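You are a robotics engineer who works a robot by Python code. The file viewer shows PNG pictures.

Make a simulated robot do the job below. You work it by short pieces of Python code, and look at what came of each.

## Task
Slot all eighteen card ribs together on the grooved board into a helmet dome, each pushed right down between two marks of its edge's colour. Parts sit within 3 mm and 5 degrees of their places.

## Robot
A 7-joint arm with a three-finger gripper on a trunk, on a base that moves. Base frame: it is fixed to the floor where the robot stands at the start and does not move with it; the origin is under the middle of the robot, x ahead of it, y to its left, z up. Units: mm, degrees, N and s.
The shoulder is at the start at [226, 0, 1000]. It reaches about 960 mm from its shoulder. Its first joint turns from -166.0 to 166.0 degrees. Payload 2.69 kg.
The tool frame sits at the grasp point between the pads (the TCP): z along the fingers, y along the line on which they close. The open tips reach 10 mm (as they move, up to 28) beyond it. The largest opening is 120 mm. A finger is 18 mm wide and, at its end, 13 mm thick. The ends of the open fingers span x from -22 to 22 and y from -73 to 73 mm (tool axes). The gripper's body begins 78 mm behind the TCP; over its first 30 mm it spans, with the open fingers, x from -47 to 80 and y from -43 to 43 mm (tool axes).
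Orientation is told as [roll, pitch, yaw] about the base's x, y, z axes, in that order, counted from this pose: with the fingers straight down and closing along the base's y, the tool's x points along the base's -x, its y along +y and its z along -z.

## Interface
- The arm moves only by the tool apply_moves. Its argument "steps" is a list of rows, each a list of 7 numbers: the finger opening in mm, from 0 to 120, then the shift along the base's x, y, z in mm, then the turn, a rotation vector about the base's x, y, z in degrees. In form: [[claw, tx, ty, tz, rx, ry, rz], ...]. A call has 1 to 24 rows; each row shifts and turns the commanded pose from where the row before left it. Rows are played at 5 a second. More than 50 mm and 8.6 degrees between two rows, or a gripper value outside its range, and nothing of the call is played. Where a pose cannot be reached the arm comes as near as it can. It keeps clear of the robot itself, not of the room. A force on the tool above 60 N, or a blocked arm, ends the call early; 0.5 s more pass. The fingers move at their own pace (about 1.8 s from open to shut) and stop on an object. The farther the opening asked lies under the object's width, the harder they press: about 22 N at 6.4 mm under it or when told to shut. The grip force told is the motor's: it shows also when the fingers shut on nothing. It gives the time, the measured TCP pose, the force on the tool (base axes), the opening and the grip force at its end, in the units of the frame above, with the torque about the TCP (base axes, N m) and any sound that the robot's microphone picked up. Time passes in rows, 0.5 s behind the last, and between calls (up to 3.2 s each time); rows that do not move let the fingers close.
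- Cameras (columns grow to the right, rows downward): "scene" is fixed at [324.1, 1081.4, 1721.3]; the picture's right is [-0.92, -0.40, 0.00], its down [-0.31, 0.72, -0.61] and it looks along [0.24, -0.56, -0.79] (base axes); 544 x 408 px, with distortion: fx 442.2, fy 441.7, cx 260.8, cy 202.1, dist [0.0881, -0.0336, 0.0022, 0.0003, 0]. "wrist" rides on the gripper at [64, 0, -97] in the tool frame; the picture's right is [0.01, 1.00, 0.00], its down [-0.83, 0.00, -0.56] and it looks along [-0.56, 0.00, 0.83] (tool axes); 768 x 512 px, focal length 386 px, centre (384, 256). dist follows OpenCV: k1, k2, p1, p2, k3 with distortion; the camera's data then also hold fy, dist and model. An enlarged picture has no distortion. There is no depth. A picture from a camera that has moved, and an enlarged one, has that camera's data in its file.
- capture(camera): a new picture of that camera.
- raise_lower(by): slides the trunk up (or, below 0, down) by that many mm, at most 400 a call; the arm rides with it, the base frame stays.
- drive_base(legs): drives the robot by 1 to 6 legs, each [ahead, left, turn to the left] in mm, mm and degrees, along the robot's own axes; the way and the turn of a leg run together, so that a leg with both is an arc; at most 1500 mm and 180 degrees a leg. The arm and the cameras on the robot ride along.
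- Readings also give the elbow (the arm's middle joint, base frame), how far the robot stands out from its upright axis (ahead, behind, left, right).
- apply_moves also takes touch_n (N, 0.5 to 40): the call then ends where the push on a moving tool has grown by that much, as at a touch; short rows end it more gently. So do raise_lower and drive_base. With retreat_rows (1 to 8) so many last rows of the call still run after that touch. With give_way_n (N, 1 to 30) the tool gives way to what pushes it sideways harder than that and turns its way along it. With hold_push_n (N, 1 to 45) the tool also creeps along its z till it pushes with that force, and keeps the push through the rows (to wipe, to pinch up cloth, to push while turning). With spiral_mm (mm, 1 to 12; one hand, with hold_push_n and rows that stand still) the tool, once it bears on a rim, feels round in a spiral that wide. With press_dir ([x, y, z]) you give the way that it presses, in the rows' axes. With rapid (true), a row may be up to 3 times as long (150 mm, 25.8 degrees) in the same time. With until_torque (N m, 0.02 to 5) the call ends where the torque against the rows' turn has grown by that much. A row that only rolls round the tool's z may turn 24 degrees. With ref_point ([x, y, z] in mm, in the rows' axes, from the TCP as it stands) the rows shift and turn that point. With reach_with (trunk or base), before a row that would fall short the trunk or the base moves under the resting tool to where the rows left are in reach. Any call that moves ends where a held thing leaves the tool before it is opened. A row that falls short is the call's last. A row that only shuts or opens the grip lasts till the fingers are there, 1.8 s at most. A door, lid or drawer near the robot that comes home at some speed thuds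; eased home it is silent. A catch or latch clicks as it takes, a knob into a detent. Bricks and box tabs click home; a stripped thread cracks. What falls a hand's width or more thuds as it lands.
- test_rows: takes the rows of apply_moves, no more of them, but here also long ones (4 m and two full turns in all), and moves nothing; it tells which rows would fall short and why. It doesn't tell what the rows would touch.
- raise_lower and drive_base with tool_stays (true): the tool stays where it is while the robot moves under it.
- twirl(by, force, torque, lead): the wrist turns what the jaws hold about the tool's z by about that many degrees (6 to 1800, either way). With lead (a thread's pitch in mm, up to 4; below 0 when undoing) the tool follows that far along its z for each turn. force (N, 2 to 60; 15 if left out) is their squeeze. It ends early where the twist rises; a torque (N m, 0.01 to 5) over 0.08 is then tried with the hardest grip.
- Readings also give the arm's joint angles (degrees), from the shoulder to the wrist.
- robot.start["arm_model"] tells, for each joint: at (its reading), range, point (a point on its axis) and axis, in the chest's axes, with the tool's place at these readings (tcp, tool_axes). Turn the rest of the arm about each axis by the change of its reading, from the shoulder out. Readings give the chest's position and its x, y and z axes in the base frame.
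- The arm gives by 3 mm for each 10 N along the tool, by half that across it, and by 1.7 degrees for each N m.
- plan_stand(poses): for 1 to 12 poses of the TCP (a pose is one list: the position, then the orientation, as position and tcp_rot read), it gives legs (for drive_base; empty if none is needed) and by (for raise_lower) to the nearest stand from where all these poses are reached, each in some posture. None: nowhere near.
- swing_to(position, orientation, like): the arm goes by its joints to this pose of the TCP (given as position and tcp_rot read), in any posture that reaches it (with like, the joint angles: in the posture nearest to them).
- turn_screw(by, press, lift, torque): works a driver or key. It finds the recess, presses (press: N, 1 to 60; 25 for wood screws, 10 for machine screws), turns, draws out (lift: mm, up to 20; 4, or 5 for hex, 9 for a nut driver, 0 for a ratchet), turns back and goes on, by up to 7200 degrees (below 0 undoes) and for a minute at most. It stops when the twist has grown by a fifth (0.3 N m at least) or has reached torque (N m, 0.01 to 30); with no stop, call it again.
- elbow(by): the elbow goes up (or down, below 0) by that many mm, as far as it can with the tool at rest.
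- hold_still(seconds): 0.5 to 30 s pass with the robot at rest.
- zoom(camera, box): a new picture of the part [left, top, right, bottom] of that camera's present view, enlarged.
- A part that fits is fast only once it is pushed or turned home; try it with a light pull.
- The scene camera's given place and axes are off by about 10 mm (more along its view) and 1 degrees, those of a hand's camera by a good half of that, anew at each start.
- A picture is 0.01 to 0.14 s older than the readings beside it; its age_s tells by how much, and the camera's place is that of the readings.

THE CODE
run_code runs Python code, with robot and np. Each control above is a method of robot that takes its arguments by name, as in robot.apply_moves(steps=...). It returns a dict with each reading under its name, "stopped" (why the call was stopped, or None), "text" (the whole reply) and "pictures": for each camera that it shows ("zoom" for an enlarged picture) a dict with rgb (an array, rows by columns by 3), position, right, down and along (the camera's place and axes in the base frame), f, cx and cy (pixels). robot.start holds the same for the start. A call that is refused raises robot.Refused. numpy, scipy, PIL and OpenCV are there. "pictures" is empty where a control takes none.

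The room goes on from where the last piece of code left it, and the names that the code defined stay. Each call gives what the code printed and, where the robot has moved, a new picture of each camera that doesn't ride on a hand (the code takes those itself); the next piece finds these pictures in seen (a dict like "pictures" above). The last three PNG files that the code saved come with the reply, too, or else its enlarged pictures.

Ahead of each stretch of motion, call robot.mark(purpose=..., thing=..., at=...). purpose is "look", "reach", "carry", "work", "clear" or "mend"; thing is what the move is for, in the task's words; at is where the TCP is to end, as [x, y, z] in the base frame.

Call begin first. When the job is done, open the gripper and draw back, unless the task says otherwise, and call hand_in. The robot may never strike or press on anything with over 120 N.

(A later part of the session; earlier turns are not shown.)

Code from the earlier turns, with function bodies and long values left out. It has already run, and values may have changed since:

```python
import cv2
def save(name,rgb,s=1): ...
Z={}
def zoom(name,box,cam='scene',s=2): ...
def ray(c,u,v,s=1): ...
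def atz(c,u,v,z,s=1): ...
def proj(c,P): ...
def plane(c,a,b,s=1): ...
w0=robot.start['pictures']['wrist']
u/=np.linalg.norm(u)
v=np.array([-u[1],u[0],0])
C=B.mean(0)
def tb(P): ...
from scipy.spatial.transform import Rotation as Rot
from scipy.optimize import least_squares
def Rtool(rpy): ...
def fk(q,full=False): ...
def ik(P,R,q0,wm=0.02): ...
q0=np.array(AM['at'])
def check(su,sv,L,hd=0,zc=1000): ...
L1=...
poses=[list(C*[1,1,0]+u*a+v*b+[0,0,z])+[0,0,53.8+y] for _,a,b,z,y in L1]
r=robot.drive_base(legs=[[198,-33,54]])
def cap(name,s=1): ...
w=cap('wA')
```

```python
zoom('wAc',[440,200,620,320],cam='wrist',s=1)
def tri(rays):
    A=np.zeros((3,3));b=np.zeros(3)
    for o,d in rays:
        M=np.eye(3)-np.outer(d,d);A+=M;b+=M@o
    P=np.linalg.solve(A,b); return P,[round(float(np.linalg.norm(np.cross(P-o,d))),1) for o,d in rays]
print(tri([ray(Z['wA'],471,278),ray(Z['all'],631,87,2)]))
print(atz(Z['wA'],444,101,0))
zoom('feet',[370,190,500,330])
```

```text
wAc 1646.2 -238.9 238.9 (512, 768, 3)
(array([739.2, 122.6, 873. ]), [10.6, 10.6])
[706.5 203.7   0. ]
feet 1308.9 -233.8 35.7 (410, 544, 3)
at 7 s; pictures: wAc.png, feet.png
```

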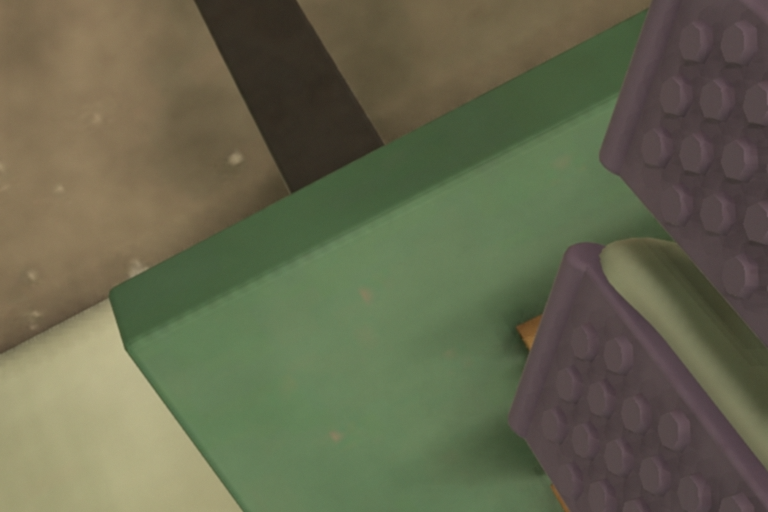

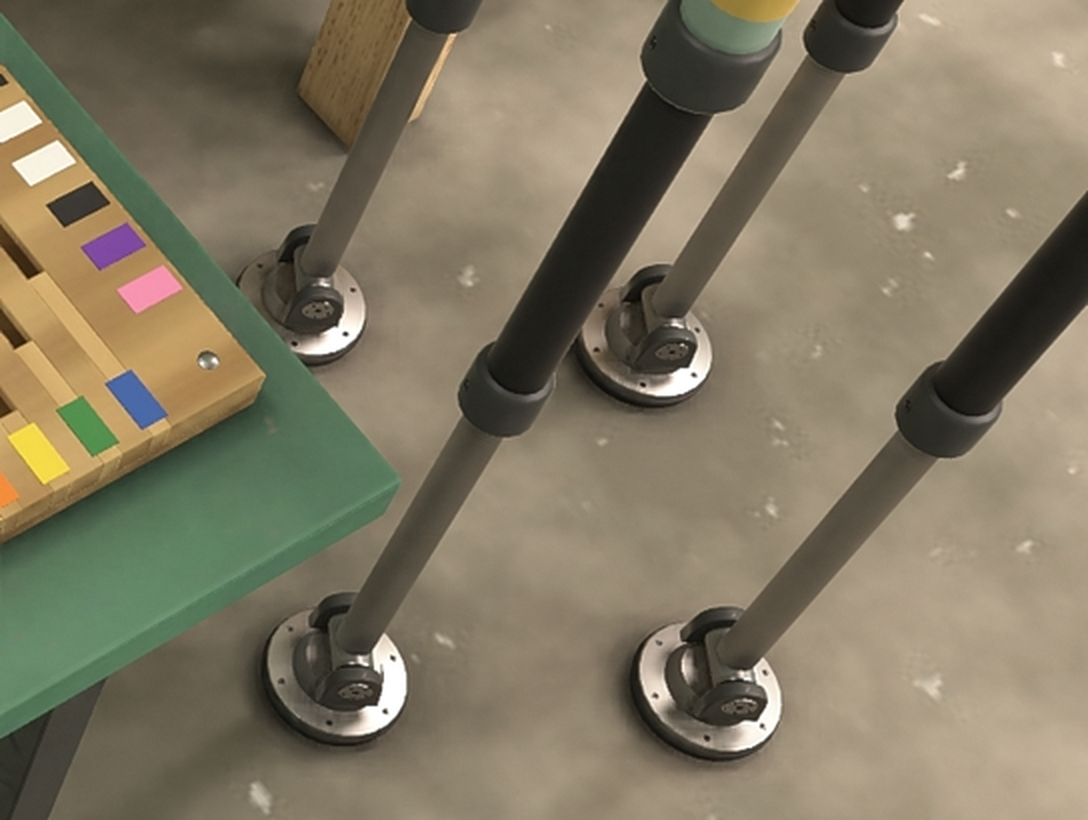

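```python
def leg(p0,p1):
    th=np.radians(p1[2]-p0[2]);h=np.radians(p0[2]);d=np.array([[np.cos(h),np.sin(h)],[-np.sin(h),np.cos(h)]])@(np.array(p1[:2])-p0[:2])
    if abs(th)<1e-6: return [float(d[0]),float(d[1]),0.]
    V=np.array([[np.sin(th)/th,-(1-np.cos(th))/th],[(1-np.cos(th))/th,np.sin(th)/th]]);a=np.linalg.solve(V,d)
    return [float(a[0]),float(a[1]),float(np.degrees(th))]
L=[leg([73,-1,18.2],[110,50,30]),leg([110,50,30],[180,75,54])];print(L,tb([180,75,0]))
robot.mark(purpose='reach',thing='stand at the table, facing the grooved board',at=[612,358,1100])
r=robot.drive_base(legs=L); print(r['text'])
w=cap('wB')
```

```text
[[54.696331009330486, 31.501959553220455, 11.8], [69.25359408774266, -28.4681915833294, 24.000000000000004]] [-547.4  -39.4    0. ]
time_s: 11.5
position: [622.9, 228.0, 1100.1]
tcp_rot: [-0.1, 0.1, 40.2]
ft_force: [-0.1, 0.5, -0.1]
torque: [0.01, 0.01, 0.02]
gripper_width: 119.9
grasp_force: 0.1
joint angles: [99.8, 110.1, -49.6, 116.2, -51.1, 113.2, -147.9]
elbow: [499.7, -68.4, 1173.5]
trunk travel left (down, up): [-605.0, 8.0]
robot x, y, heading: [139.0, 57.7, 40.1]
stands out: [534.0, 306.0, 306.0, 406.0]
chest position: [232.4, 138.1, 1029.0]
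chest axes: [[0.7646, 0.6445, 0.0], [-0.6445, 0.7646, 0.0], [0.0, 0.0, 1.0]]
stops so far: 2
stopped in leg 2: the robot was blocked (the scanner: something stands in the base's way); the commanded pose is now the measured one
at 12 s; pictures: scene, wB.png
```

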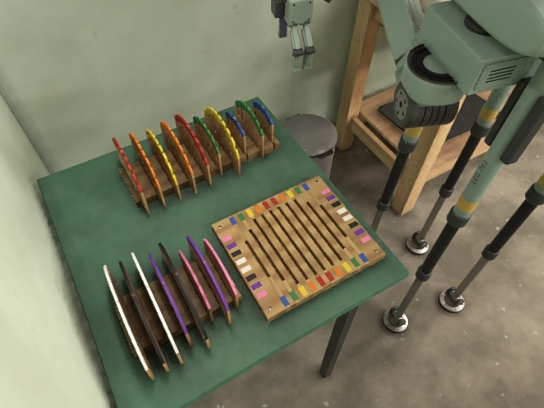

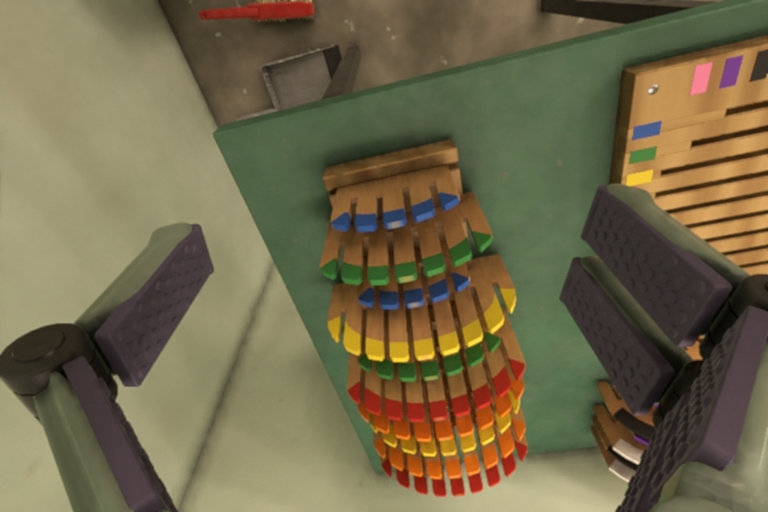

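```python
zoom('wB1',[300,130,540,290],cam='wrist',s=1.5); zoom('wB2',[590,20,768,200],cam='wrist',s=1.5); zoom('wB3',[290,290,560,505],cam='wrist',s=1.5)
for k in ['wB','wB1']: print({a:(np.array(b).tolist()) for a,b in Z[k].items() if a!='rgb'})
print(w['position'],w['tcp_rot'])
```

```text
wB1 1234.7 268.8 403.2 (512, 768, 3)
wB2 1097.5 -324.3 671.3 (512, 768, 3)
wB3 918.8 286.4 -81.0 (512, 768, 3)
{'position': [574.7, 188.5, 1197.5], 'right': [-0.648, 0.7616, 0.0003], 'down': [0.6333, 0.5387, 0.5556], 'along': [0.423, 0.3602, -0.8314], 'f': 385.8, 'cx': 384.0, 'cy': 256.0, 'age_s': 0.041}
{'position': [574.7, 188.5, 1197.5], 'right': [-0.648, 0.7616, 0.0003], 'down': [0.6333, 0.5387, 0.5556], 'along': [0.423, 0.3602, -0.8314], 'f': 1234.7, 'cx': 268.8, 'cy': 403.2, 'age_s': 0.041}
Traceback (most recent call last):
  File "code15", line 3, in <module>
    print(w['position'],w['tcp_rot'])
          ~^^^^^^^^^^^^
KeyError: 'position'
at 12 s; pictures: wB1.png, wB2.png, wB3.png
```

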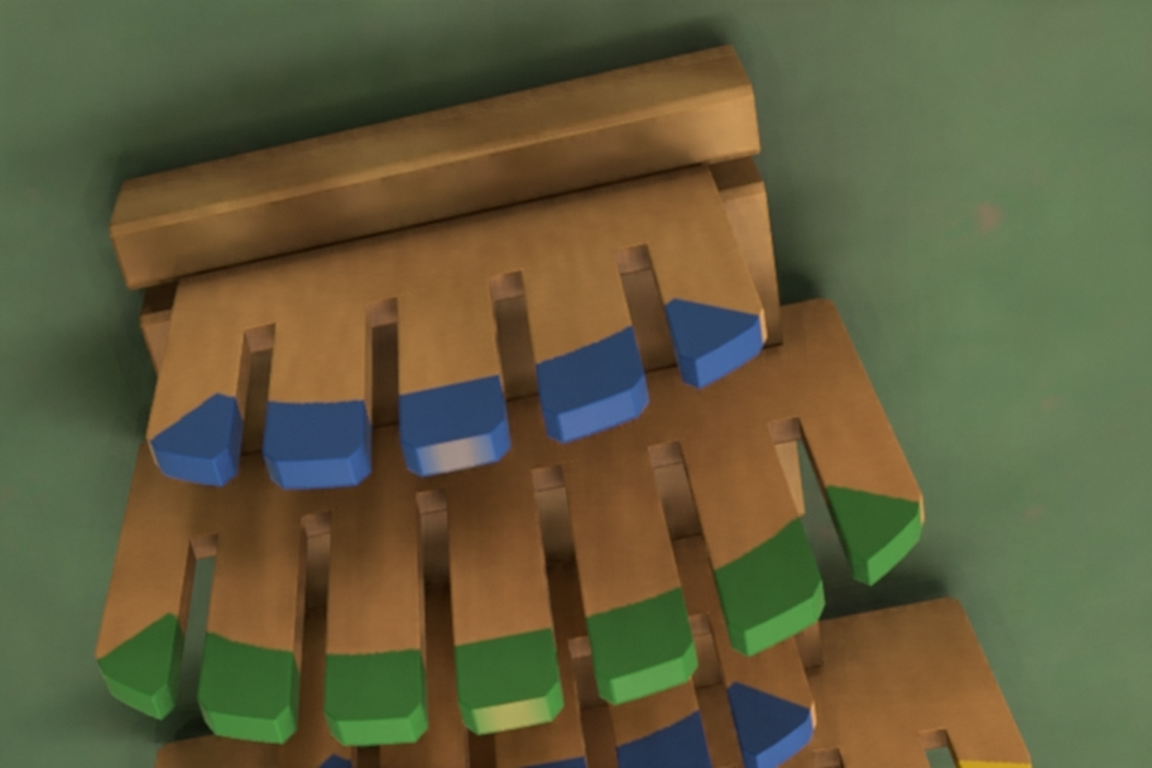

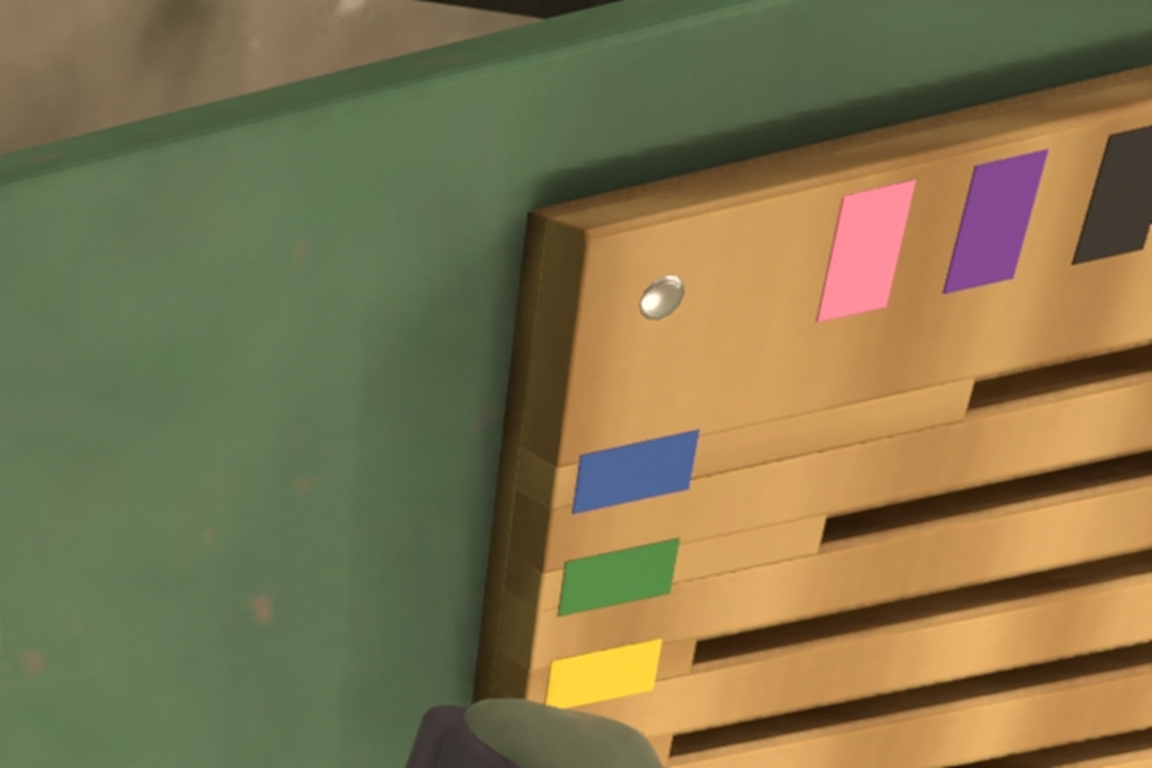

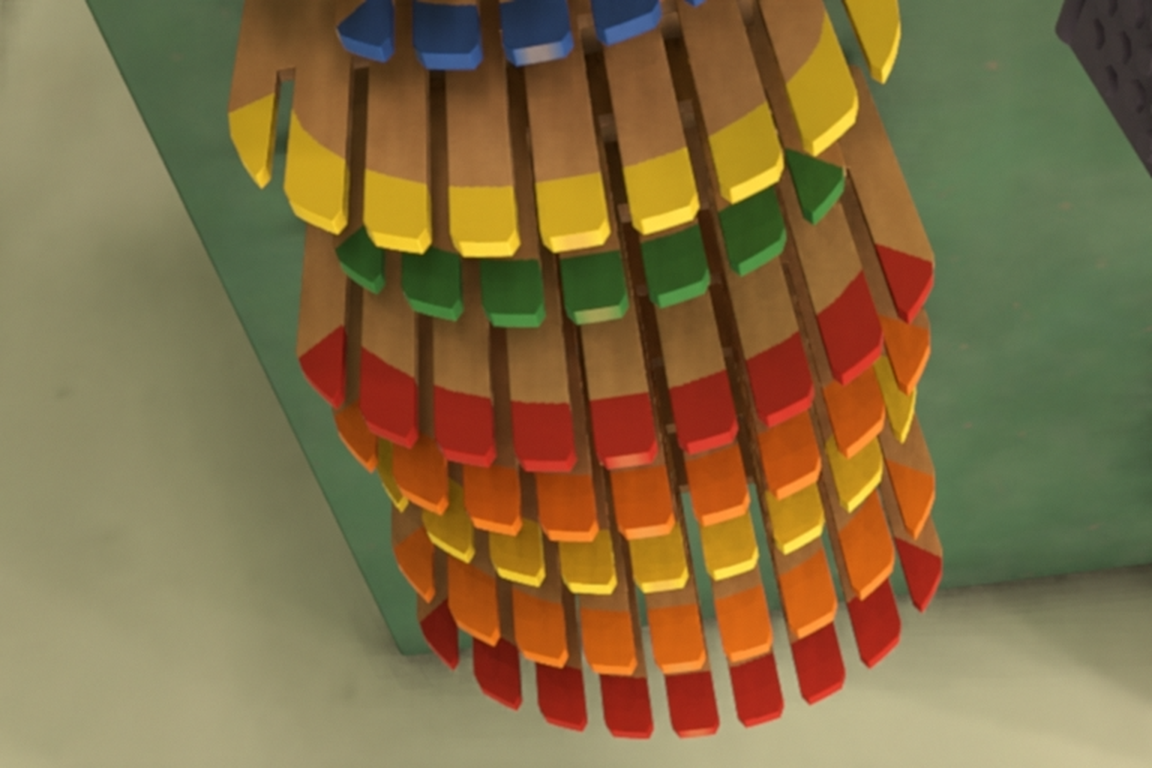

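```python
from scipy import ndimage as ndi
def ray(c,u,v,s=1):
    u=u/s;v=v/s
    d=np.array(c['along'])+np.array(c['right'])*(u-c['cx'])/c['f']+np.array(c['down'])*(v-c['cy'])/c['f']
    return np.array(c['position'],float),d/np.linalg.norm(d)
def camR(c):
    M=np.array([c['right'],c['down'],c['along']],float).T
    U,_,Vt=np.linalg.svd(M); return U@Vt
def corr(c,x):
    R=camR(c); R2=R@Rot.from_rotvec(np.radians(x[3:6])).as_matrix()
    d=dict(c); d['position']=np.array(c['position'],float)+R@x[:3]; d['right'],d['down'],d['along']=R2.T; return d
def samp(img,uv,order=1):
    uv=np.asarray(uv); sh=uv.shape[:-1]; p=uv.reshape(-1,2)-0.5
    return np.stack([ndi.map_coordinates(img[...,k],[p[:,1],p[:,0]],order=order,mode='nearest') for k in range(3)],-1).reshape(sh+(3,))
def blob_quad(c,seed,tol=38):
    img=np.asarray(c['rgb']).astype(float); H,W=img.shape[:2]
    i,j=int(seed[1]),int(seed[0])
    if not(2<i<H-3 and 2<j<W-3): return None
    col=np.median(img[i-1:i+2,j-1:j+2].reshape(-1,3),0)
    m=np.linalg.norm(img-col,axis=2)<tol; lab,_=ndi.label(m)
    if lab[i,j]==0: return None
    m=ndi.binary_fill_holes(lab==lab[i,j])
    if m[0].any() or m[-1].any() or m[:,0].any() or m[:,-1].any() or m.sum()<40: return None
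    cn=max(cv2.findContours(m.astype(np.uint8),cv2.RETR_EXTERNAL,cv2.CHAIN_APPROX_NONE)[0],key=len); h=cv2.convexHull(cn)
    q=None
    for e in np.arange(0.02,0.12,0.01):
        a=cv2.approxPolyDP(h,e*cv2.arcLength(h,True),True)
        if len(a)==4: q=a[:,0,:].astype(float)+0.5;break
    if q is None or m.sum()<0.8*cv2.contourArea(h): return None
    for it in range(2):
        lines=[];cen=q.mean(0)
        for k in range(4):
            a,b=q[k],q[(k+1)%4];t=(b-a)/np.linalg.norm(b-a);n=np.array([t[1],-t[0]])
            if n@(a-cen)<0:n=-n
            ss=np.linspace(.22,.78,9);dd=np.linspace(-3,3,25)
            P=a+ss[:,None]*(b-a);S=samp(img,P[:,None,:]+dd[None,:,None]*n)
            ci=S[:,:3].mean(1,keepdims=True);co=S[:,-3:].mean(1,keepdims=True)
            al=((S-co)*(ci-co)).sum(-1)/np.maximum(((ci-co)**2).sum(-1),1)
            off=np.trapezoid(al,dd,axis=1)-3
            E=P+off[:,None]*n;mu=E.mean(0);V=np.linalg.svd(E-mu)[2];lines.append((V[1],V[1]@mu))
        q=np.array([np.linalg.solve([lines[k-1][0],lines[k][0]],[lines[k-1][1],lines[k][1]]) for k in range(4)])
    cc=np.cross(np.cross([*q[0],1],[*q[2],1]),np.cross([*q[1],1],[*q[3],1])); return cc[:2]/cc[2],q
# board model: g=[x,y,z,yaw,pitch,offv,offu]
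def marks(g):
    L=[]
    for s in (-1,1):
        for i in range(10): L.append([(i-4.5)*g[4],s*g[5],0])
    for s in (-1,1):
        for i in range(8): L.append([s*g[6],(i-3.5)*g[4],0])
    return np.array(L)@Rot.from_euler('z',g[3],degrees=True).as_matrix().T+g[:3]
G=np.array([C[0]+(-2.3)*u[0],C[1]+(-2.3)*u[1],871,53.8,23,117.5,139])
OBS=[]
def observe(name,kind,x,G,thr=4,show=False):
    c=Z[name];cc=corr(c,x);M=marks(G);uv=proj(cc,M);n=0
    for k in range(36):
        if (M[k]-cc['position'])@cc['along']<30: continue
        b=blob_quad(c,uv[k])
        if b is None: continue
        Q=np.array([atz(cc,*p,G[2]) for p in b[1]]);d=sorted(np.linalg.norm(Q-np.roll(Q,1,0),axis=1))
        if not(10.5<d[0] and d[1]<14.5 and 20<d[2] and d[3]<26.5 and d[1]-d[0]<0.8 and d[3]-d[2]<0.8): 
            if show: print('rej',k,np.array(d))
            continue
        OBS.append((name,kind,k,b[0]));n+=1
        if show: print(k,np.array(d),atz(cc,*b[0],G[2])-M[k])
    print(name,n,'marks')
observe('board','s',np.zeros(6),G,show=True)
P,e=tri([ray(Z['wB2'],636,470,1.5),ray(Z['board'],585,89,2)]);print(P,e,atz(Z['wB2'],636,470,871,1.5),marks(G)[0])
```

```text
0 [12.3 12.5 22.7 22.9] [-0.1  0.4  0. ]
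rej 1 [12.5 12.6 22.  23. ]
2 [12.4 12.6 23.3 23.6] [-0.1  0.2  0. ]
3 [12.2 13.  23.9 24.3] [-0.2  0.3  0. ]
4 [12.4 12.6 23.  23.2] [-0.1  0.4  0. ]
5 [12.4 12.6 23.2 23.4] [-0.3  0.5 -0. ]
rej 6 [12.5 12.6 23.2 24.1]
7 [12.3 12.8 23.3 24. ] [-0.4  0.2  0. ]
8 [12.4 12.4 22.9 23. ] [-0.6  0.3  0. ]
9 [12.2 12.5 22.8 23. ] [-0.6 -0.   0. ]
10 [12.5 12.5 22.7 22.9] [3.4 3.5 0. ]
11 [12.5 12.6 22.7 23. ] [3.4 3.5 0. ]
12 [12.3 12.5 22.8 23. ] [3.2 3.2 0. ]
13 [12.4 12.6 22.9 23.1] [3.3 3.  0. ]
14 [12.4 12.6 22.9 22.9] [3.3 3.1 0. ]
15 [12.4 12.5 22.8 23. ] [3.2 2.8 0. ]
16 [12.5 12.6 23.1 23.1] [3.1 2.6 0. ]
17 [12.2 12.6 22.8 22.9] [3.2 2.1 0. ]
18 [12.4 12.5 22.7 22.9] [3.1 2.1 0. ]
19 [12.3 12.4 22.7 22.8] [3.  1.8 0. ]
20 [12.7 12.8 23.7 23.8] [ 0.8  1.2 -0. ]
21 [12.6 12.7 22.6 23. ] [1.4 2.1 0. ]
22 [12.7 12.7 22.4 22.6] [ 1.8  2.6 -0. ]
23 [12.7 12.8 23.4 23.7] [ 1.8  2.6 -0. ]
24 [12.6 12.9 23.1 23.9] [1.8 2.8 0. ]
rej 25 [12.2 12.6 21.9 22.9]
26 [12.6 12.8 22.9 23. ] [2.8 4.1 0. ]
27 [12.6 12.6 23.  23.7] [3.  3.9 0. ]
28 [12.5 12.7 22.9 23. ] [-0.8 -0.9  0. ]
29 [12.6 12.7 22.6 22.7] [-0.6 -0.6  0. ]
30 [12.1 12.6 22.  22.3] [-0.5 -0.6  0. ]
31 [12.5 12.6 23.  23. ] [ 0.1 -0.1  0. ]
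32 [12.7 12.7 22.7 23.1] [0.2 0.1 0. ]
33 [12.4 12.6 22.2 22.4] [0.4 0.1 0. ]
34 [12.5 12.5 22.4 22.7] [0.8 0.4 0. ]
35 [12.4 12.4 22.5 22.8] [1.2 0.5 0. ]
board 33 marks
[502.7 401.6 889.6] [3.5, 3.5] [502.  415.5 871. ] [503.7 385.3 871. ]
at 12 s; pictures: none, as the robot has not moved
```

```python
def qz(name,box,cam='scene'):
    Z[name]=robot.zoom(camera=cam,box=box)['pictures']['zoom']; return Z[name]
OBS=[]
for i,b in enumerate([[210,195,300,263],[280,172,370,240],[300,220,390,288],[245,250,335,318],[210,235,300,303],[245,180,335,248]]):
    qz('sb%d'%i,b); observe('sb%d'%i,'s',np.zeros(6),G)
for k,uv in [(0,(636,470)),(1,(619,576)),(20,(866,251)),(21,(996,221))]:
    b=blob_quad(Z['wB2'],np.array(uv)/1.5); OBS.append(('wB2','w',k,b[0]))
XS=np.zeros(6);XW=np.zeros(6)
EXTRA=[]  # (list of (name,kind,uv)) free points
def bundle(verbose=True,pv=(0.15,0.03)):
    global G,XS,XW,VN
    wn=sorted({VID.get(o[0],o[0]) for o in OBS if o[1]=='w'}); 
    def f(p,parts=False):
        g=p[:7];xs=p[7:13];xw=p[13:19];vn=p[19:].reshape(-1,6);M=marks(g);res=[];cache={}
        for name,kind,k,uv in OBS:
            if name not in cache:
                c=corr(Z[name],xs) if kind=='s' else corr(Z[name],xw+vn[wn.index(VID.get(name,name))])
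                cache[name]=(proj(c,M),(M-c['position'])@c['along']/c['f'])
            pr,sc=cache[name];res.append((pr[k]-uv)*sc[k]/0.1)
        res=np.array(res)
        if parts: return res*0.1
        return np.r_[res.ravel(),xs[:3]/10,xs[3:]/1,xw[:3]/5,xw[3:]/0.6,(vn[:,:3]/pv[0]).ravel(),(vn[:,3:]/pv[1]).ravel()]
    r=least_squares(f,np.r_[G,XS,XW,np.zeros(6*len(wn))],loss='soft_l1',f_scale=2)
    G=r.x[:7];XS=r.x[7:13];XW=r.x[13:19];VN=dict(zip(wn,r.x[19:].reshape(-1,6)))
    sd=np.sqrt(np.diag(np.linalg.inv(r.jac.T@r.jac)))
    if verbose:
      with np.printoptions(precision=2):
        print('G',G,sd[:7]);print('XS',XS,sd[7:13]);print('XW',XW,sd[13:19])
        res=f(r.x,True)
        for n in dict.fromkeys(o[0] for o in OBS):
            m=[i for i,o in enumerate(OBS) if o[0]==n];print(n,len(m),round(float(np.sqrt((res[m]**2).mean())),2),VN.get(VID.get(n,n),''))
VID={'wB2':'wB'}
bundle()
```

```text
sb0 9 marks
sb1 10 marks
sb2 9 marks
sb3 9 marks
sb4 8 marks
sb5 9 marks
G [468.9  571.06 874.14  53.24  22.1  112.5  132.59] [5.09 5.53 7.18 0.46 0.27 1.35 1.6 ]
XS [-3.62 -1.06  9.11 -1.43 -0.23  0.19] [ 7.3   5.95 10.54  0.03  0.28  0.37]
XW [ 1.7   0.47 -1.47 -0.75  0.8   0.14] [4.95 4.78 4.64 0.39 0.44 0.41]
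sb0 9 0.1 
sb1 10 0.09 
sb2 9 0.09 
sb3 9 0.08 
sb4 8 0.13 
sb5 9 0.08 
wB2 4 0.07 [ 0.  0. -0. -0.  0.  0.]
at 12 s; pictures: 035_zoom.png, 036_zoom.png, 037_zoom.png
```

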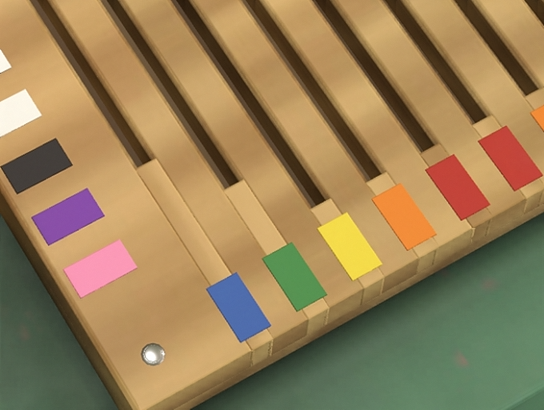

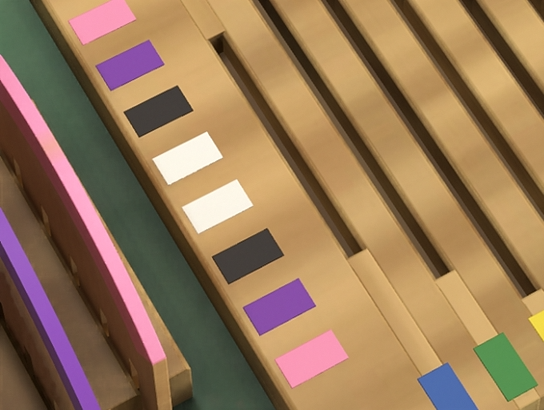

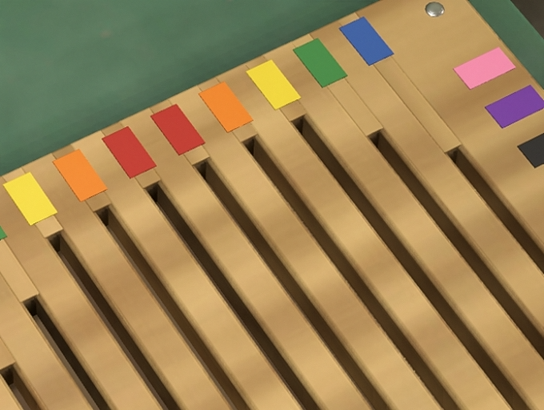

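```python
def frame():
    global U,V,O
    a=np.radians(G[3]);U=np.array([np.cos(a),np.sin(a),0]);V=np.array([-np.sin(a),np.cos(a),0]);O=np.array([G[0],G[1],0])
frame()
def tb(P): P=np.asarray(P,float)-O; return np.stack([P@U,P@V,P[...,2]],-1)
def bt(p): p=np.asarray(p,float); return O+p[...,0:1]*U+p[...,1:2]*V+p[...,2:3]*np.array([0,0,1.])
def cS(n): return corr(Z[n],XS)
def cW(n): return corr(Z[n],XW)
def atu(c,px,py,u0,s=1):
    o,d=ray(c,px,py,s); t=(u0-(o-O)@U)/(d@U); return tb(o+t*d)
zoom('s1a',[220,92,290,160]); zoom('s1b',[165,100,255,195]); zoom('s1c',[105,120,200,220])
print(tb([622.9,228,1100]))
```

```text
s1a 2673.0 307.0 664.0 (410, 544, 3)
s1b 1910.3 490.6 440.2 (410, 544, 3)
s1c 1813.4 712.3 336.1 (410, 544, 3)
[-182.7 -328.7 1100. ]
at 12 s; pictures: s1a.png, s1b.png, s1c.png
```

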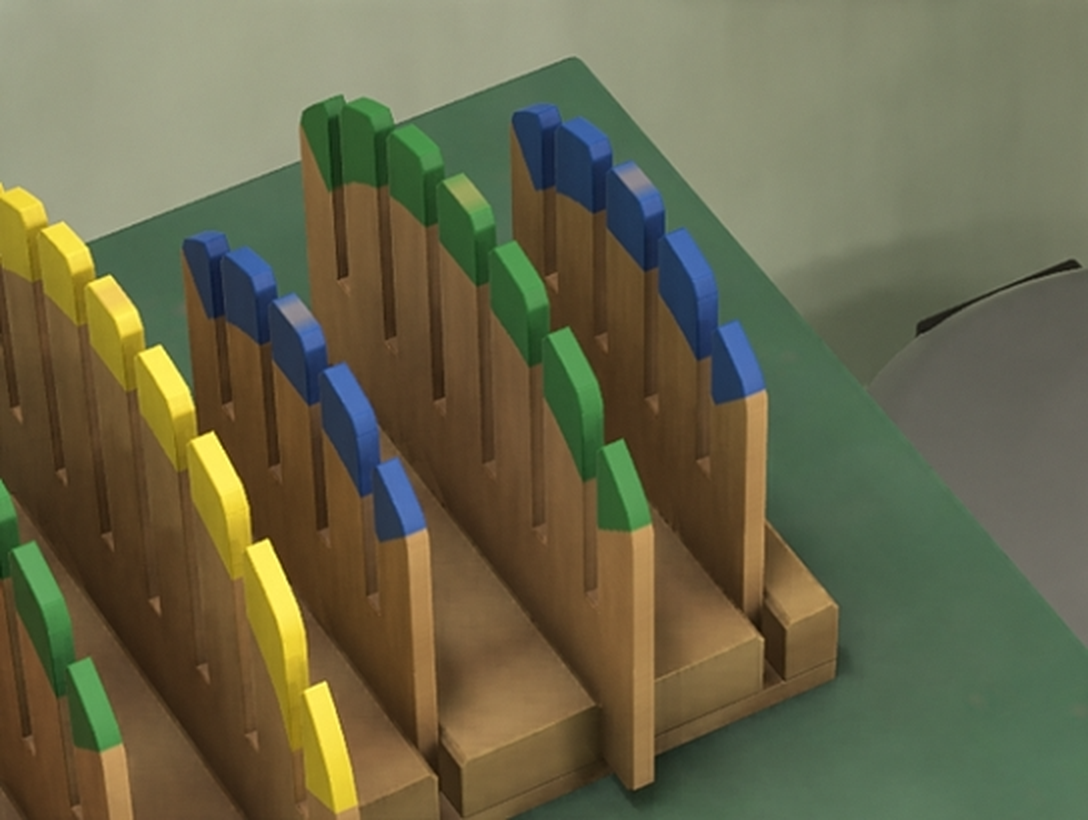

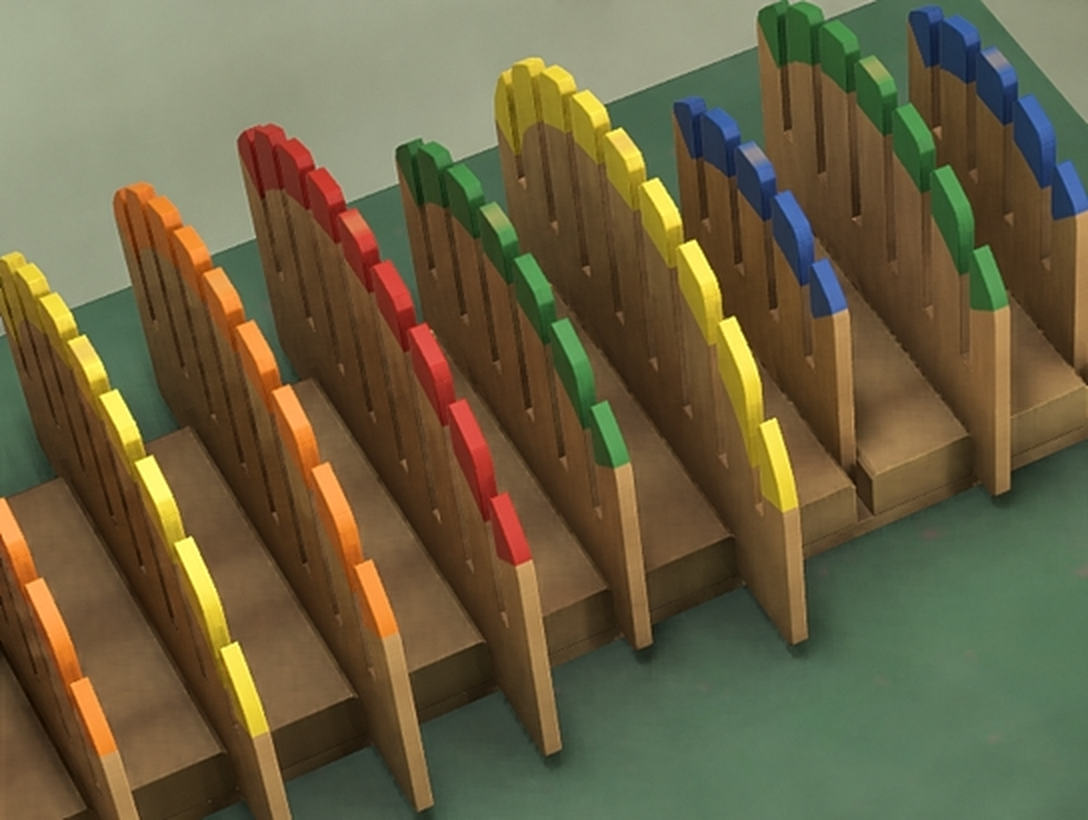

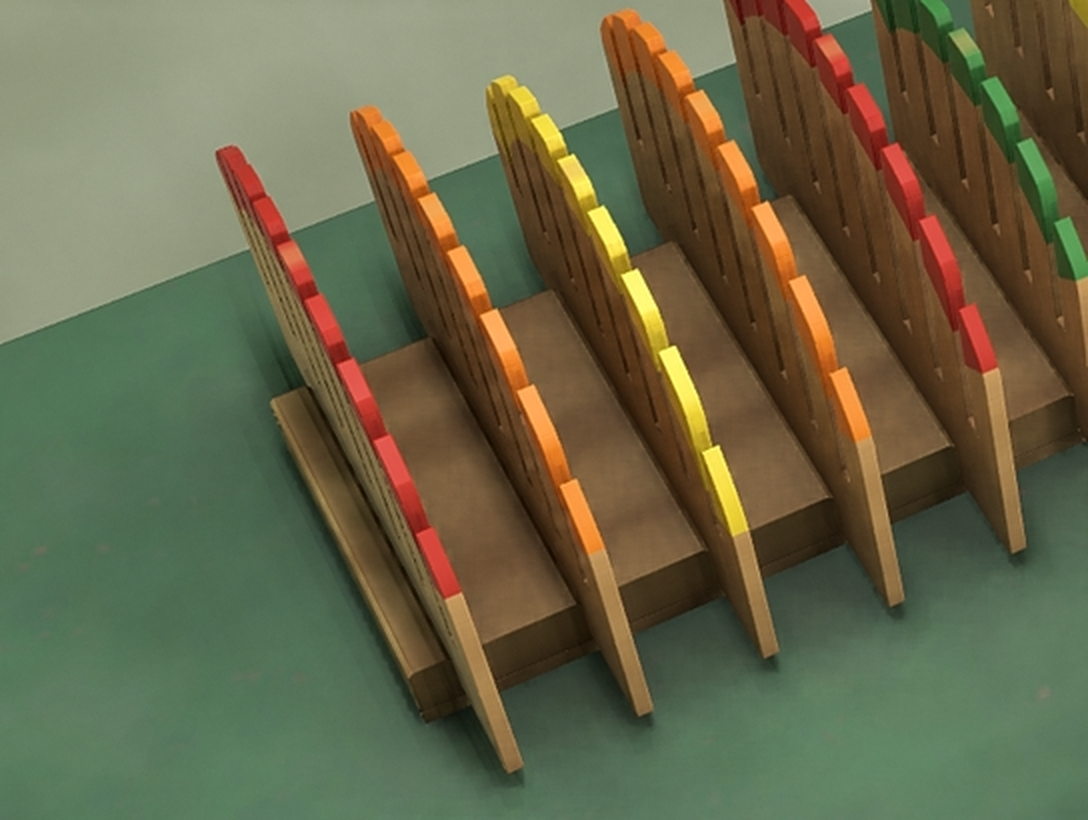

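```python
PTS={'b1top':[('wB1',455,455,1.5),('s1a',632,179,2)],'g1top':[('wB1',511,715,1.5),('s1a',459,189,2)],'g1foot':[('wB1',832,298,1.5),('s1a',654,783,2)],
'b1sh':[('wB1',759,316,1.5),('s1a',766,389,2)],'g1sh':[('wB1',919,500,1.5),('s1a',652,524,2)],
'b2top':[('wB3',539,53,1.5),('s1a',294,311,2)],'y1top':[('wB3',575,241,1.5),('s1a',112,292,2)],'g2top':[('wB3',596,315,1.5),('s1b',497,214,2)],'r1top':[('wB3',627,460,1.5),('s1b',356,223,2)],
'o1top':[('wB3',646,532,1.5),('s1c',703,106,2)],'y2top':[('wB3',662,586,1.5),('s1c',576,170,2)],'o2top':[('wB3',678,668,1.5),('s1c',436,210,2)],'r2top':[('wB3',696,733,1.5),('s1c',294,257,2)],
'rack':[('wB1',752,86,1.5),('s1a',838,607,2)],'rackfoot':[('wB1',731,44,1.5),('s1a',838,675,2)]}
def cam(n): return cW(n) if n[0]=='w' else cS(n)
for k,L in PTS.items():
    P,e=tri([ray(cam(n),a,b,s) for n,a,b,s in L]); print(k,tb(P),e)
```

```text
b1top [-104.7 -331.5  956.5] [0.1, 0.1]
g1top [ -64.6 -331.8  970.8] [0.8, 0.8]
g1foot [ -67.7 -258.3  859.4] [0.1, 0.1]
b1sh [-107.5 -281.6  936.7] [0.4, 0.4]
g1sh [ -67.6 -259.4  936.5] [0.1, 0.1]
b2top [ -24.9 -331.2  956.4] [0.6, 0.6]
y1top [  14.6 -331.4  979.6] [0.7, 0.7]
g2top [  54.5 -331.3  970.5] [0.6, 0.6]
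r1top [  94.9 -331.1  986.6] [0.8, 0.8]
o1top [ 135.1 -330.8  983.8] [0.8, 0.8]
y2top [ 174.8 -330.4  978.7] [0.9, 0.9]
o2top [ 215.2 -331.   983.4] [0.7, 0.7]
r2top [ 255.4 -330.4  985.9] [1.2, 1.2]
rack [-120.7 -270.8  874.9] [0.3, 0.3]
rackfoot [-121.4 -271.   853.1] [0.3, 0.3]
at 12 s; pictures: none, as the robot has not moved
```

```python
LOG=[]
ST={'r':r,'claw':120.}
def Rt(yaw_rel,tilt_u=0,tilt_v=0):
    # yaw relative to table frame, then small tilts about table u, v axes (deg)
    return Rot.from_rotvec(np.radians(tilt_u*U+tilt_v*V)).as_matrix()@Rtool([0,0,G[3]+yaw_rel])
def meas(r=None):
    r=r or ST['r']; return np.array(r['position'],float),Rtool(r['tcp_rot'])
CMD={'p':meas()[0],'R':meas()[1]}
def show(r,tag=''):
    P,R=meas(r);F=np.array(r['ft_force']);T=np.array(r['torque'])
    e=np.degrees(Rot.from_matrix(R@Rtool([0,0,G[3]]).T).as_euler('zxy',degrees=False))
    zt_=R[:,2]
    print(tag,'t',r['time_s'],'P',tb(P),'cmd',tb(CMD['p']),'rot',r['tcp_rot'],'F',np.array([F@U,F@V,F[2]]),'T',np.round([T@U,T@V,T[2]],2).tolist(),'w',r['gripper_width'],'g',r['grasp_force'],'stop',r['stopped'], [l for l in r['text'].split('\n') if 'sound' in l or 'heard' in l or 'short' in l])
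def play(rows,**kw):
    rows=[[float(x) for x in q] for q in rows]
    r=robot.apply_moves(steps=rows,**kw); ST['r']=r; ST['claw']=rows[-1][0]
    if r['stopped'] or 'commanded pose is now' in r['text']:
        CMD['p'],CMD['R']=meas(r)
    else:
        for q in rows:
            CMD['p']=CMD['p']+q[1:4]; CMD['R']=Rot.from_rotvec(np.radians(q[4:7])).as_matrix()@CMD['R']
    LOG.append((r['time_s'],r['position'],r['tcp_rot'],CMD['p'].copy(),CMD['R'].copy(),r['joint angles'],r['ft_force']))
    return r
def path_rows(wps,R1=None,claw=None,vmax=42,wmax=7.8,rad=35,rot_span=(0,1),claw_span=(0,1),nmin=2,p0=None,Rs=None,c0=None,ease=True):
    # wps: list of base-frame points; rounded corners; eased speed
    p0=CMD['p'] if p0 is None else p0; Rs=CMD['R'] if Rs is None else Rs; c0=ST['claw'] if c0 is None else c0
    R1=Rs if R1 is None else R1; claw=c0 if claw is None else claw
    W=[np.array(p0)]+[np.array(w_,float) for w_ in wps]; pts=[W[0]]
    rads=rad if np.ndim(rad) else [rad]*len(W)
    for i in range(1,len(W)-1):
        a,b,c=W[i-1],W[i],W[i+1];la,lc=np.linalg.norm(a-b),np.linalg.norm(c-b)
        ra=min(rads[i-1],la*(0.5 if i>1 else 0.9));rc=min(rads[i-1],lc*(0.5 if i<len(W)-2 else 0.9))
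        A=b+(a-b)/max(la,1e-9)*ra;Cc=b+(c-b)/max(lc,1e-9)*rc
        for t in np.linspace(0,1,12): pts.append((1-t)**2*A+2*t*(1-t)*b+t*t*Cc)
    pts.append(W[-1]);pts=np.array(pts);s=np.r_[0,np.cumsum(np.linalg.norm(np.diff(pts,axis=0),axis=1)+1e-9)]
    rv=Rot.from_matrix(R1@Rs.T).as_rotvec()
    for n in range(nmin,200):
        t=np.arange(n)+0.5
        k=min(3,n/2); sp=np.minimum(1,np.minimum(t,n-t)/k+0.08) if ease else np.ones(n)
        f=np.r_[0,np.cumsum(sp)]/sp.sum()
        P=np.stack([np.interp(f*s[-1],s,pts[:,j]) for j in range(3)],1)
        fr=np.clip((f-rot_span[0])/(rot_span[1]-rot_span[0]),0,1)
        if np.linalg.norm(np.diff(P,axis=0),axis=1).max()<=vmax and np.degrees(np.linalg.norm(rv))*np.diff(fr).max()<=wmax: break
    fc=np.clip((np.arange(n+1)/n-claw_span[0])/(claw_span[1]-claw_span[0]),0,1)
    return [[c0+(claw-c0)*fc[i+1],*(P[i+1]-P[i]),*np.degrees(rv*(fr[i+1]-fr[i]))] for i in range(n)]
def go(wps,R1=None,claw=None,tag='',kw={},**k):
    rows=path_rows([bt(w_) for w_ in wps],R1,claw,**k)
    for i in range(0,len(rows),24):
        r=play(rows[i:i+24],**kw)
        if r['stopped']: break
    show(r,tag); return r
def mark(purpose,thing,at): robot.mark(purpose=purpose,thing=thing,at=[round(float(x),1) for x in bt(at)])
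tgt=[-104.7,-331.4,1025]
rows=path_rows([bt(tgt)],Rt(-90),26,claw_span=(0,0.6)); print(len(rows)); print(robot.test_rows(steps=[[float(x) for x in q] for q in rows])['text'])
mark('reach','blue rib',tgt)
r=go([tgt],Rt(-90),26,claw_span=(0,0.6)); print(r['text'])
w=cap('wC');print({a:(np.array(b).tolist()) for a,b in Z['wC'].items() if a!='rgb'})
uv=proj(cS('all'),bt(tgt)); print(uv)
```

```text
13
every row is in reach
 t 14.6 P [-102.1 -330.9 1027. ] cmd [-104.7 -331.4 1025. ] rot [0.1, -0.3, -36.9] F [ 0.3 -0.6  0.5] T [0.03, 0.01, -0.02] w 26.0 g 0.1 stop None []
time_s: 14.6
position: [672.9, 291.2, 1027.0]
tcp_rot: [0.1, -0.3, -36.9]
ft_force: [0.7, -0.1, 0.5]
torque: [0.01, 0.03, -0.02]
gripper_width: 26.0
grasp_force: 0.1
joint angles: [90.9, 110.4, -64.3, 116.4, -60.1, 102.1, -69.6]
elbow: [542.5, -32.6, 1169.5]
joints allow a turn about the tool's z of: [10.0, -110.0]
trunk travel left (down, up): [-605.0, 8.0]
robot x, y, heading: [139.0, 57.7, 40.1]
stands out: [610.0, 306.0, 306.0, 409.0]
chest position: [233.0, 137.9, 1028.8]
chest axes: [[0.7646, 0.6445, 0.0], [-0.6445, 0.7646, 0.0001], [0.0, -0.0001, 1.0]]
stops so far: 2
{'position': [621.3, 327.3, 1122.1], 'right': [0.595, 0.8037, 0.0003], 'down': [0.6661, -0.4933, 0.5594], 'along': [0.4498, -0.3326, -0.8289], 'f': 385.8, 'cx': 384.0, 'cy': 256.0, 'age_s': 0.035}
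[[320.   29.1]]
at 15 s; pictures: scene, wC.png
```

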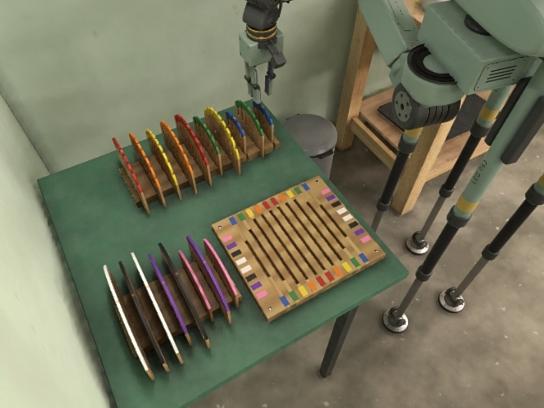

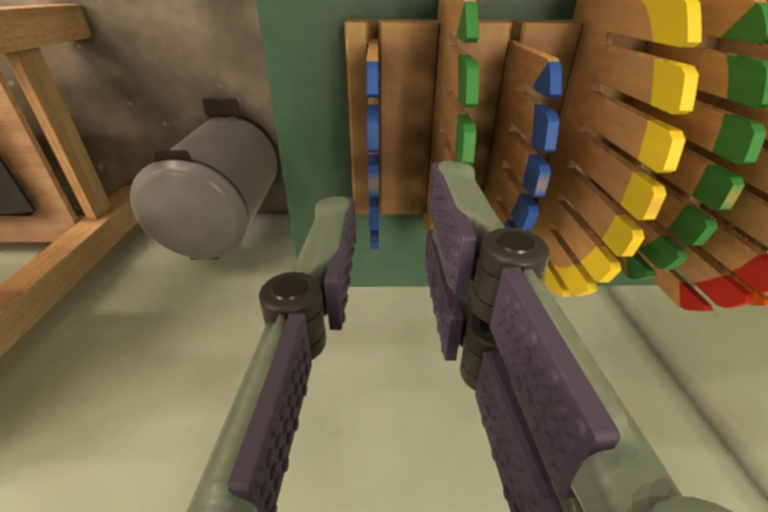

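```python
def hold(t=0.5,tag=''):
    r=robot.hold_still(seconds=t);ST['r']=r;show(r,tag);return r
r=hold(); print(r['position'],r['chest position'],r['joint angles'])
w=cap('wC2');print({a:(np.array(b).tolist()) for a,b in Z['wC2'].items() if a!='rgb'})
zoom('sg',[228,20,308,115]); zoom('wC3',[300,0,600,200],cam='wrist',s=1.5); zoom('wC4',[500,0,768,300],cam='wrist',s=1.5)
```

```text
t 15.1 P [-102.2 -331.  1027. ] cmd [-104.7 -331.4 1025. ] rot [0.0, -0.4, -36.6] F [-0.4 -1.   0.6] T [-0.02, -0.0, -0.01] w 26.0 g 0.0 stop None []
[672.9, 291.1, 1027.0] [233.0, 138.0, 1028.6] [90.9, 110.4, -64.3, 116.4, -60.1, 102.1, -69.7]
{'position': [621.3, 327.2, 1122.1], 'right': [0.5941, 0.8043, 0.0001], 'down': [0.6664, -0.4923, 0.5599], 'along': [0.4505, -0.3326, -0.8286], 'f': 385.8, 'cx': 384.0, 'cy': 256.0, 'age_s': 0.045}
sg 1940.4 240.5 791.1 (410, 544, 3)
wC3 987.7 215.0 655.4 (512, 768, 3)
wC4 658.5 112.6 436.9 (512, 768, 3)
at 15 s; pictures: scene, sg.png, wC3.png, wC4.png
```

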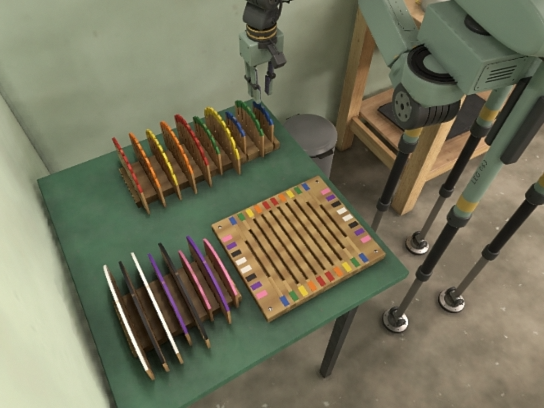

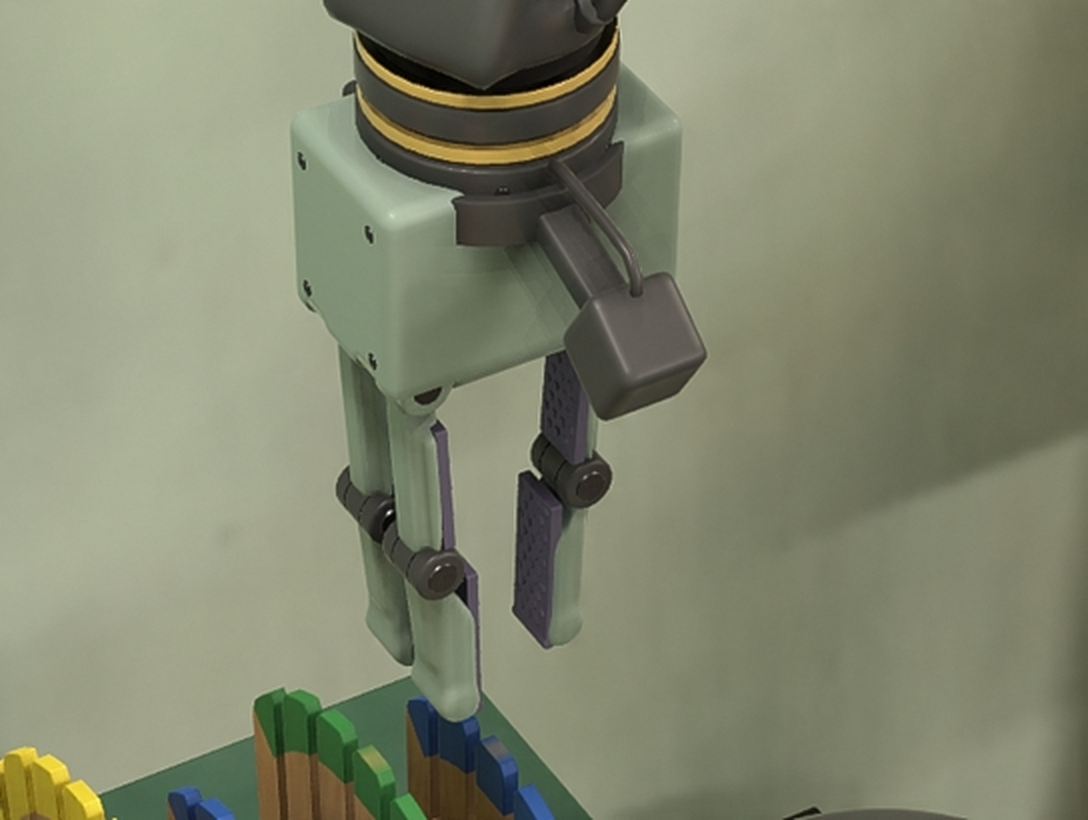

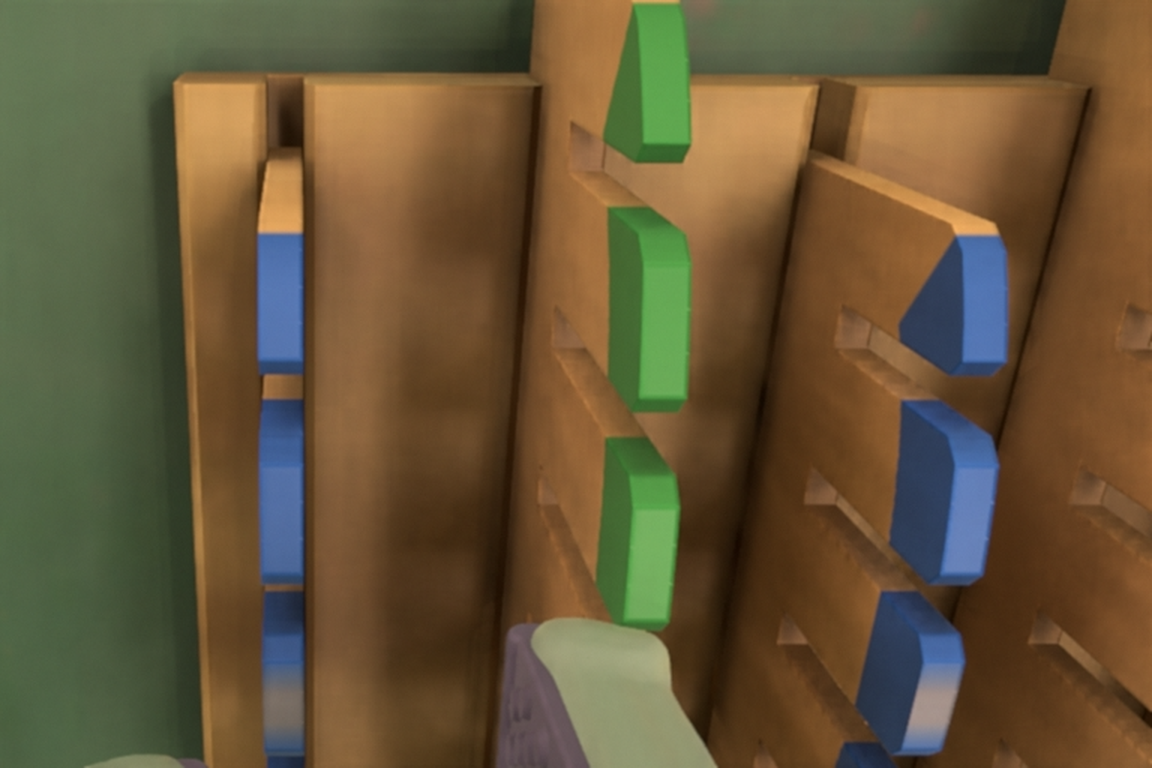

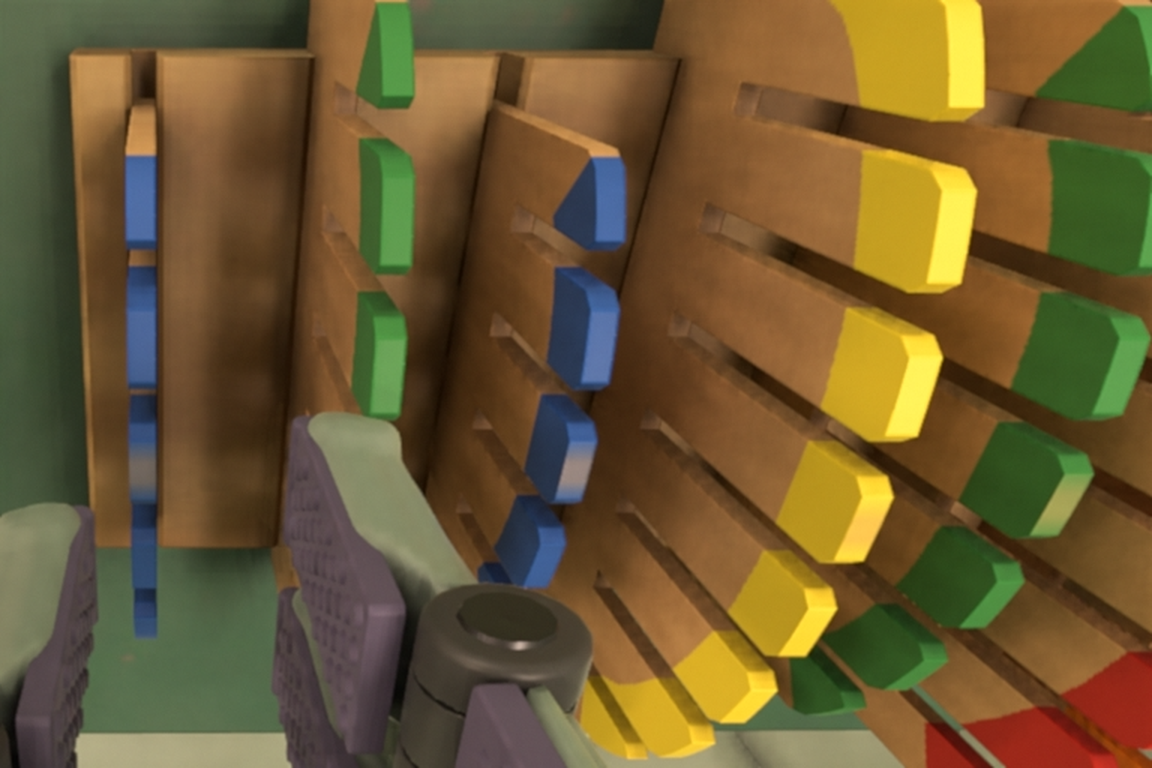

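```python
zoom('wC5',[300,150,500,380],cam='wrist',s=1.5); zoom('sg2',[240,70,290,120])
```

```text
wC5 858.9 348.4 236.0 (512, 768, 3)
sg2 3656.6 237.4 1087.4 (410, 544, 3)
at 15 s; pictures: wC5.png, sg2.png
```

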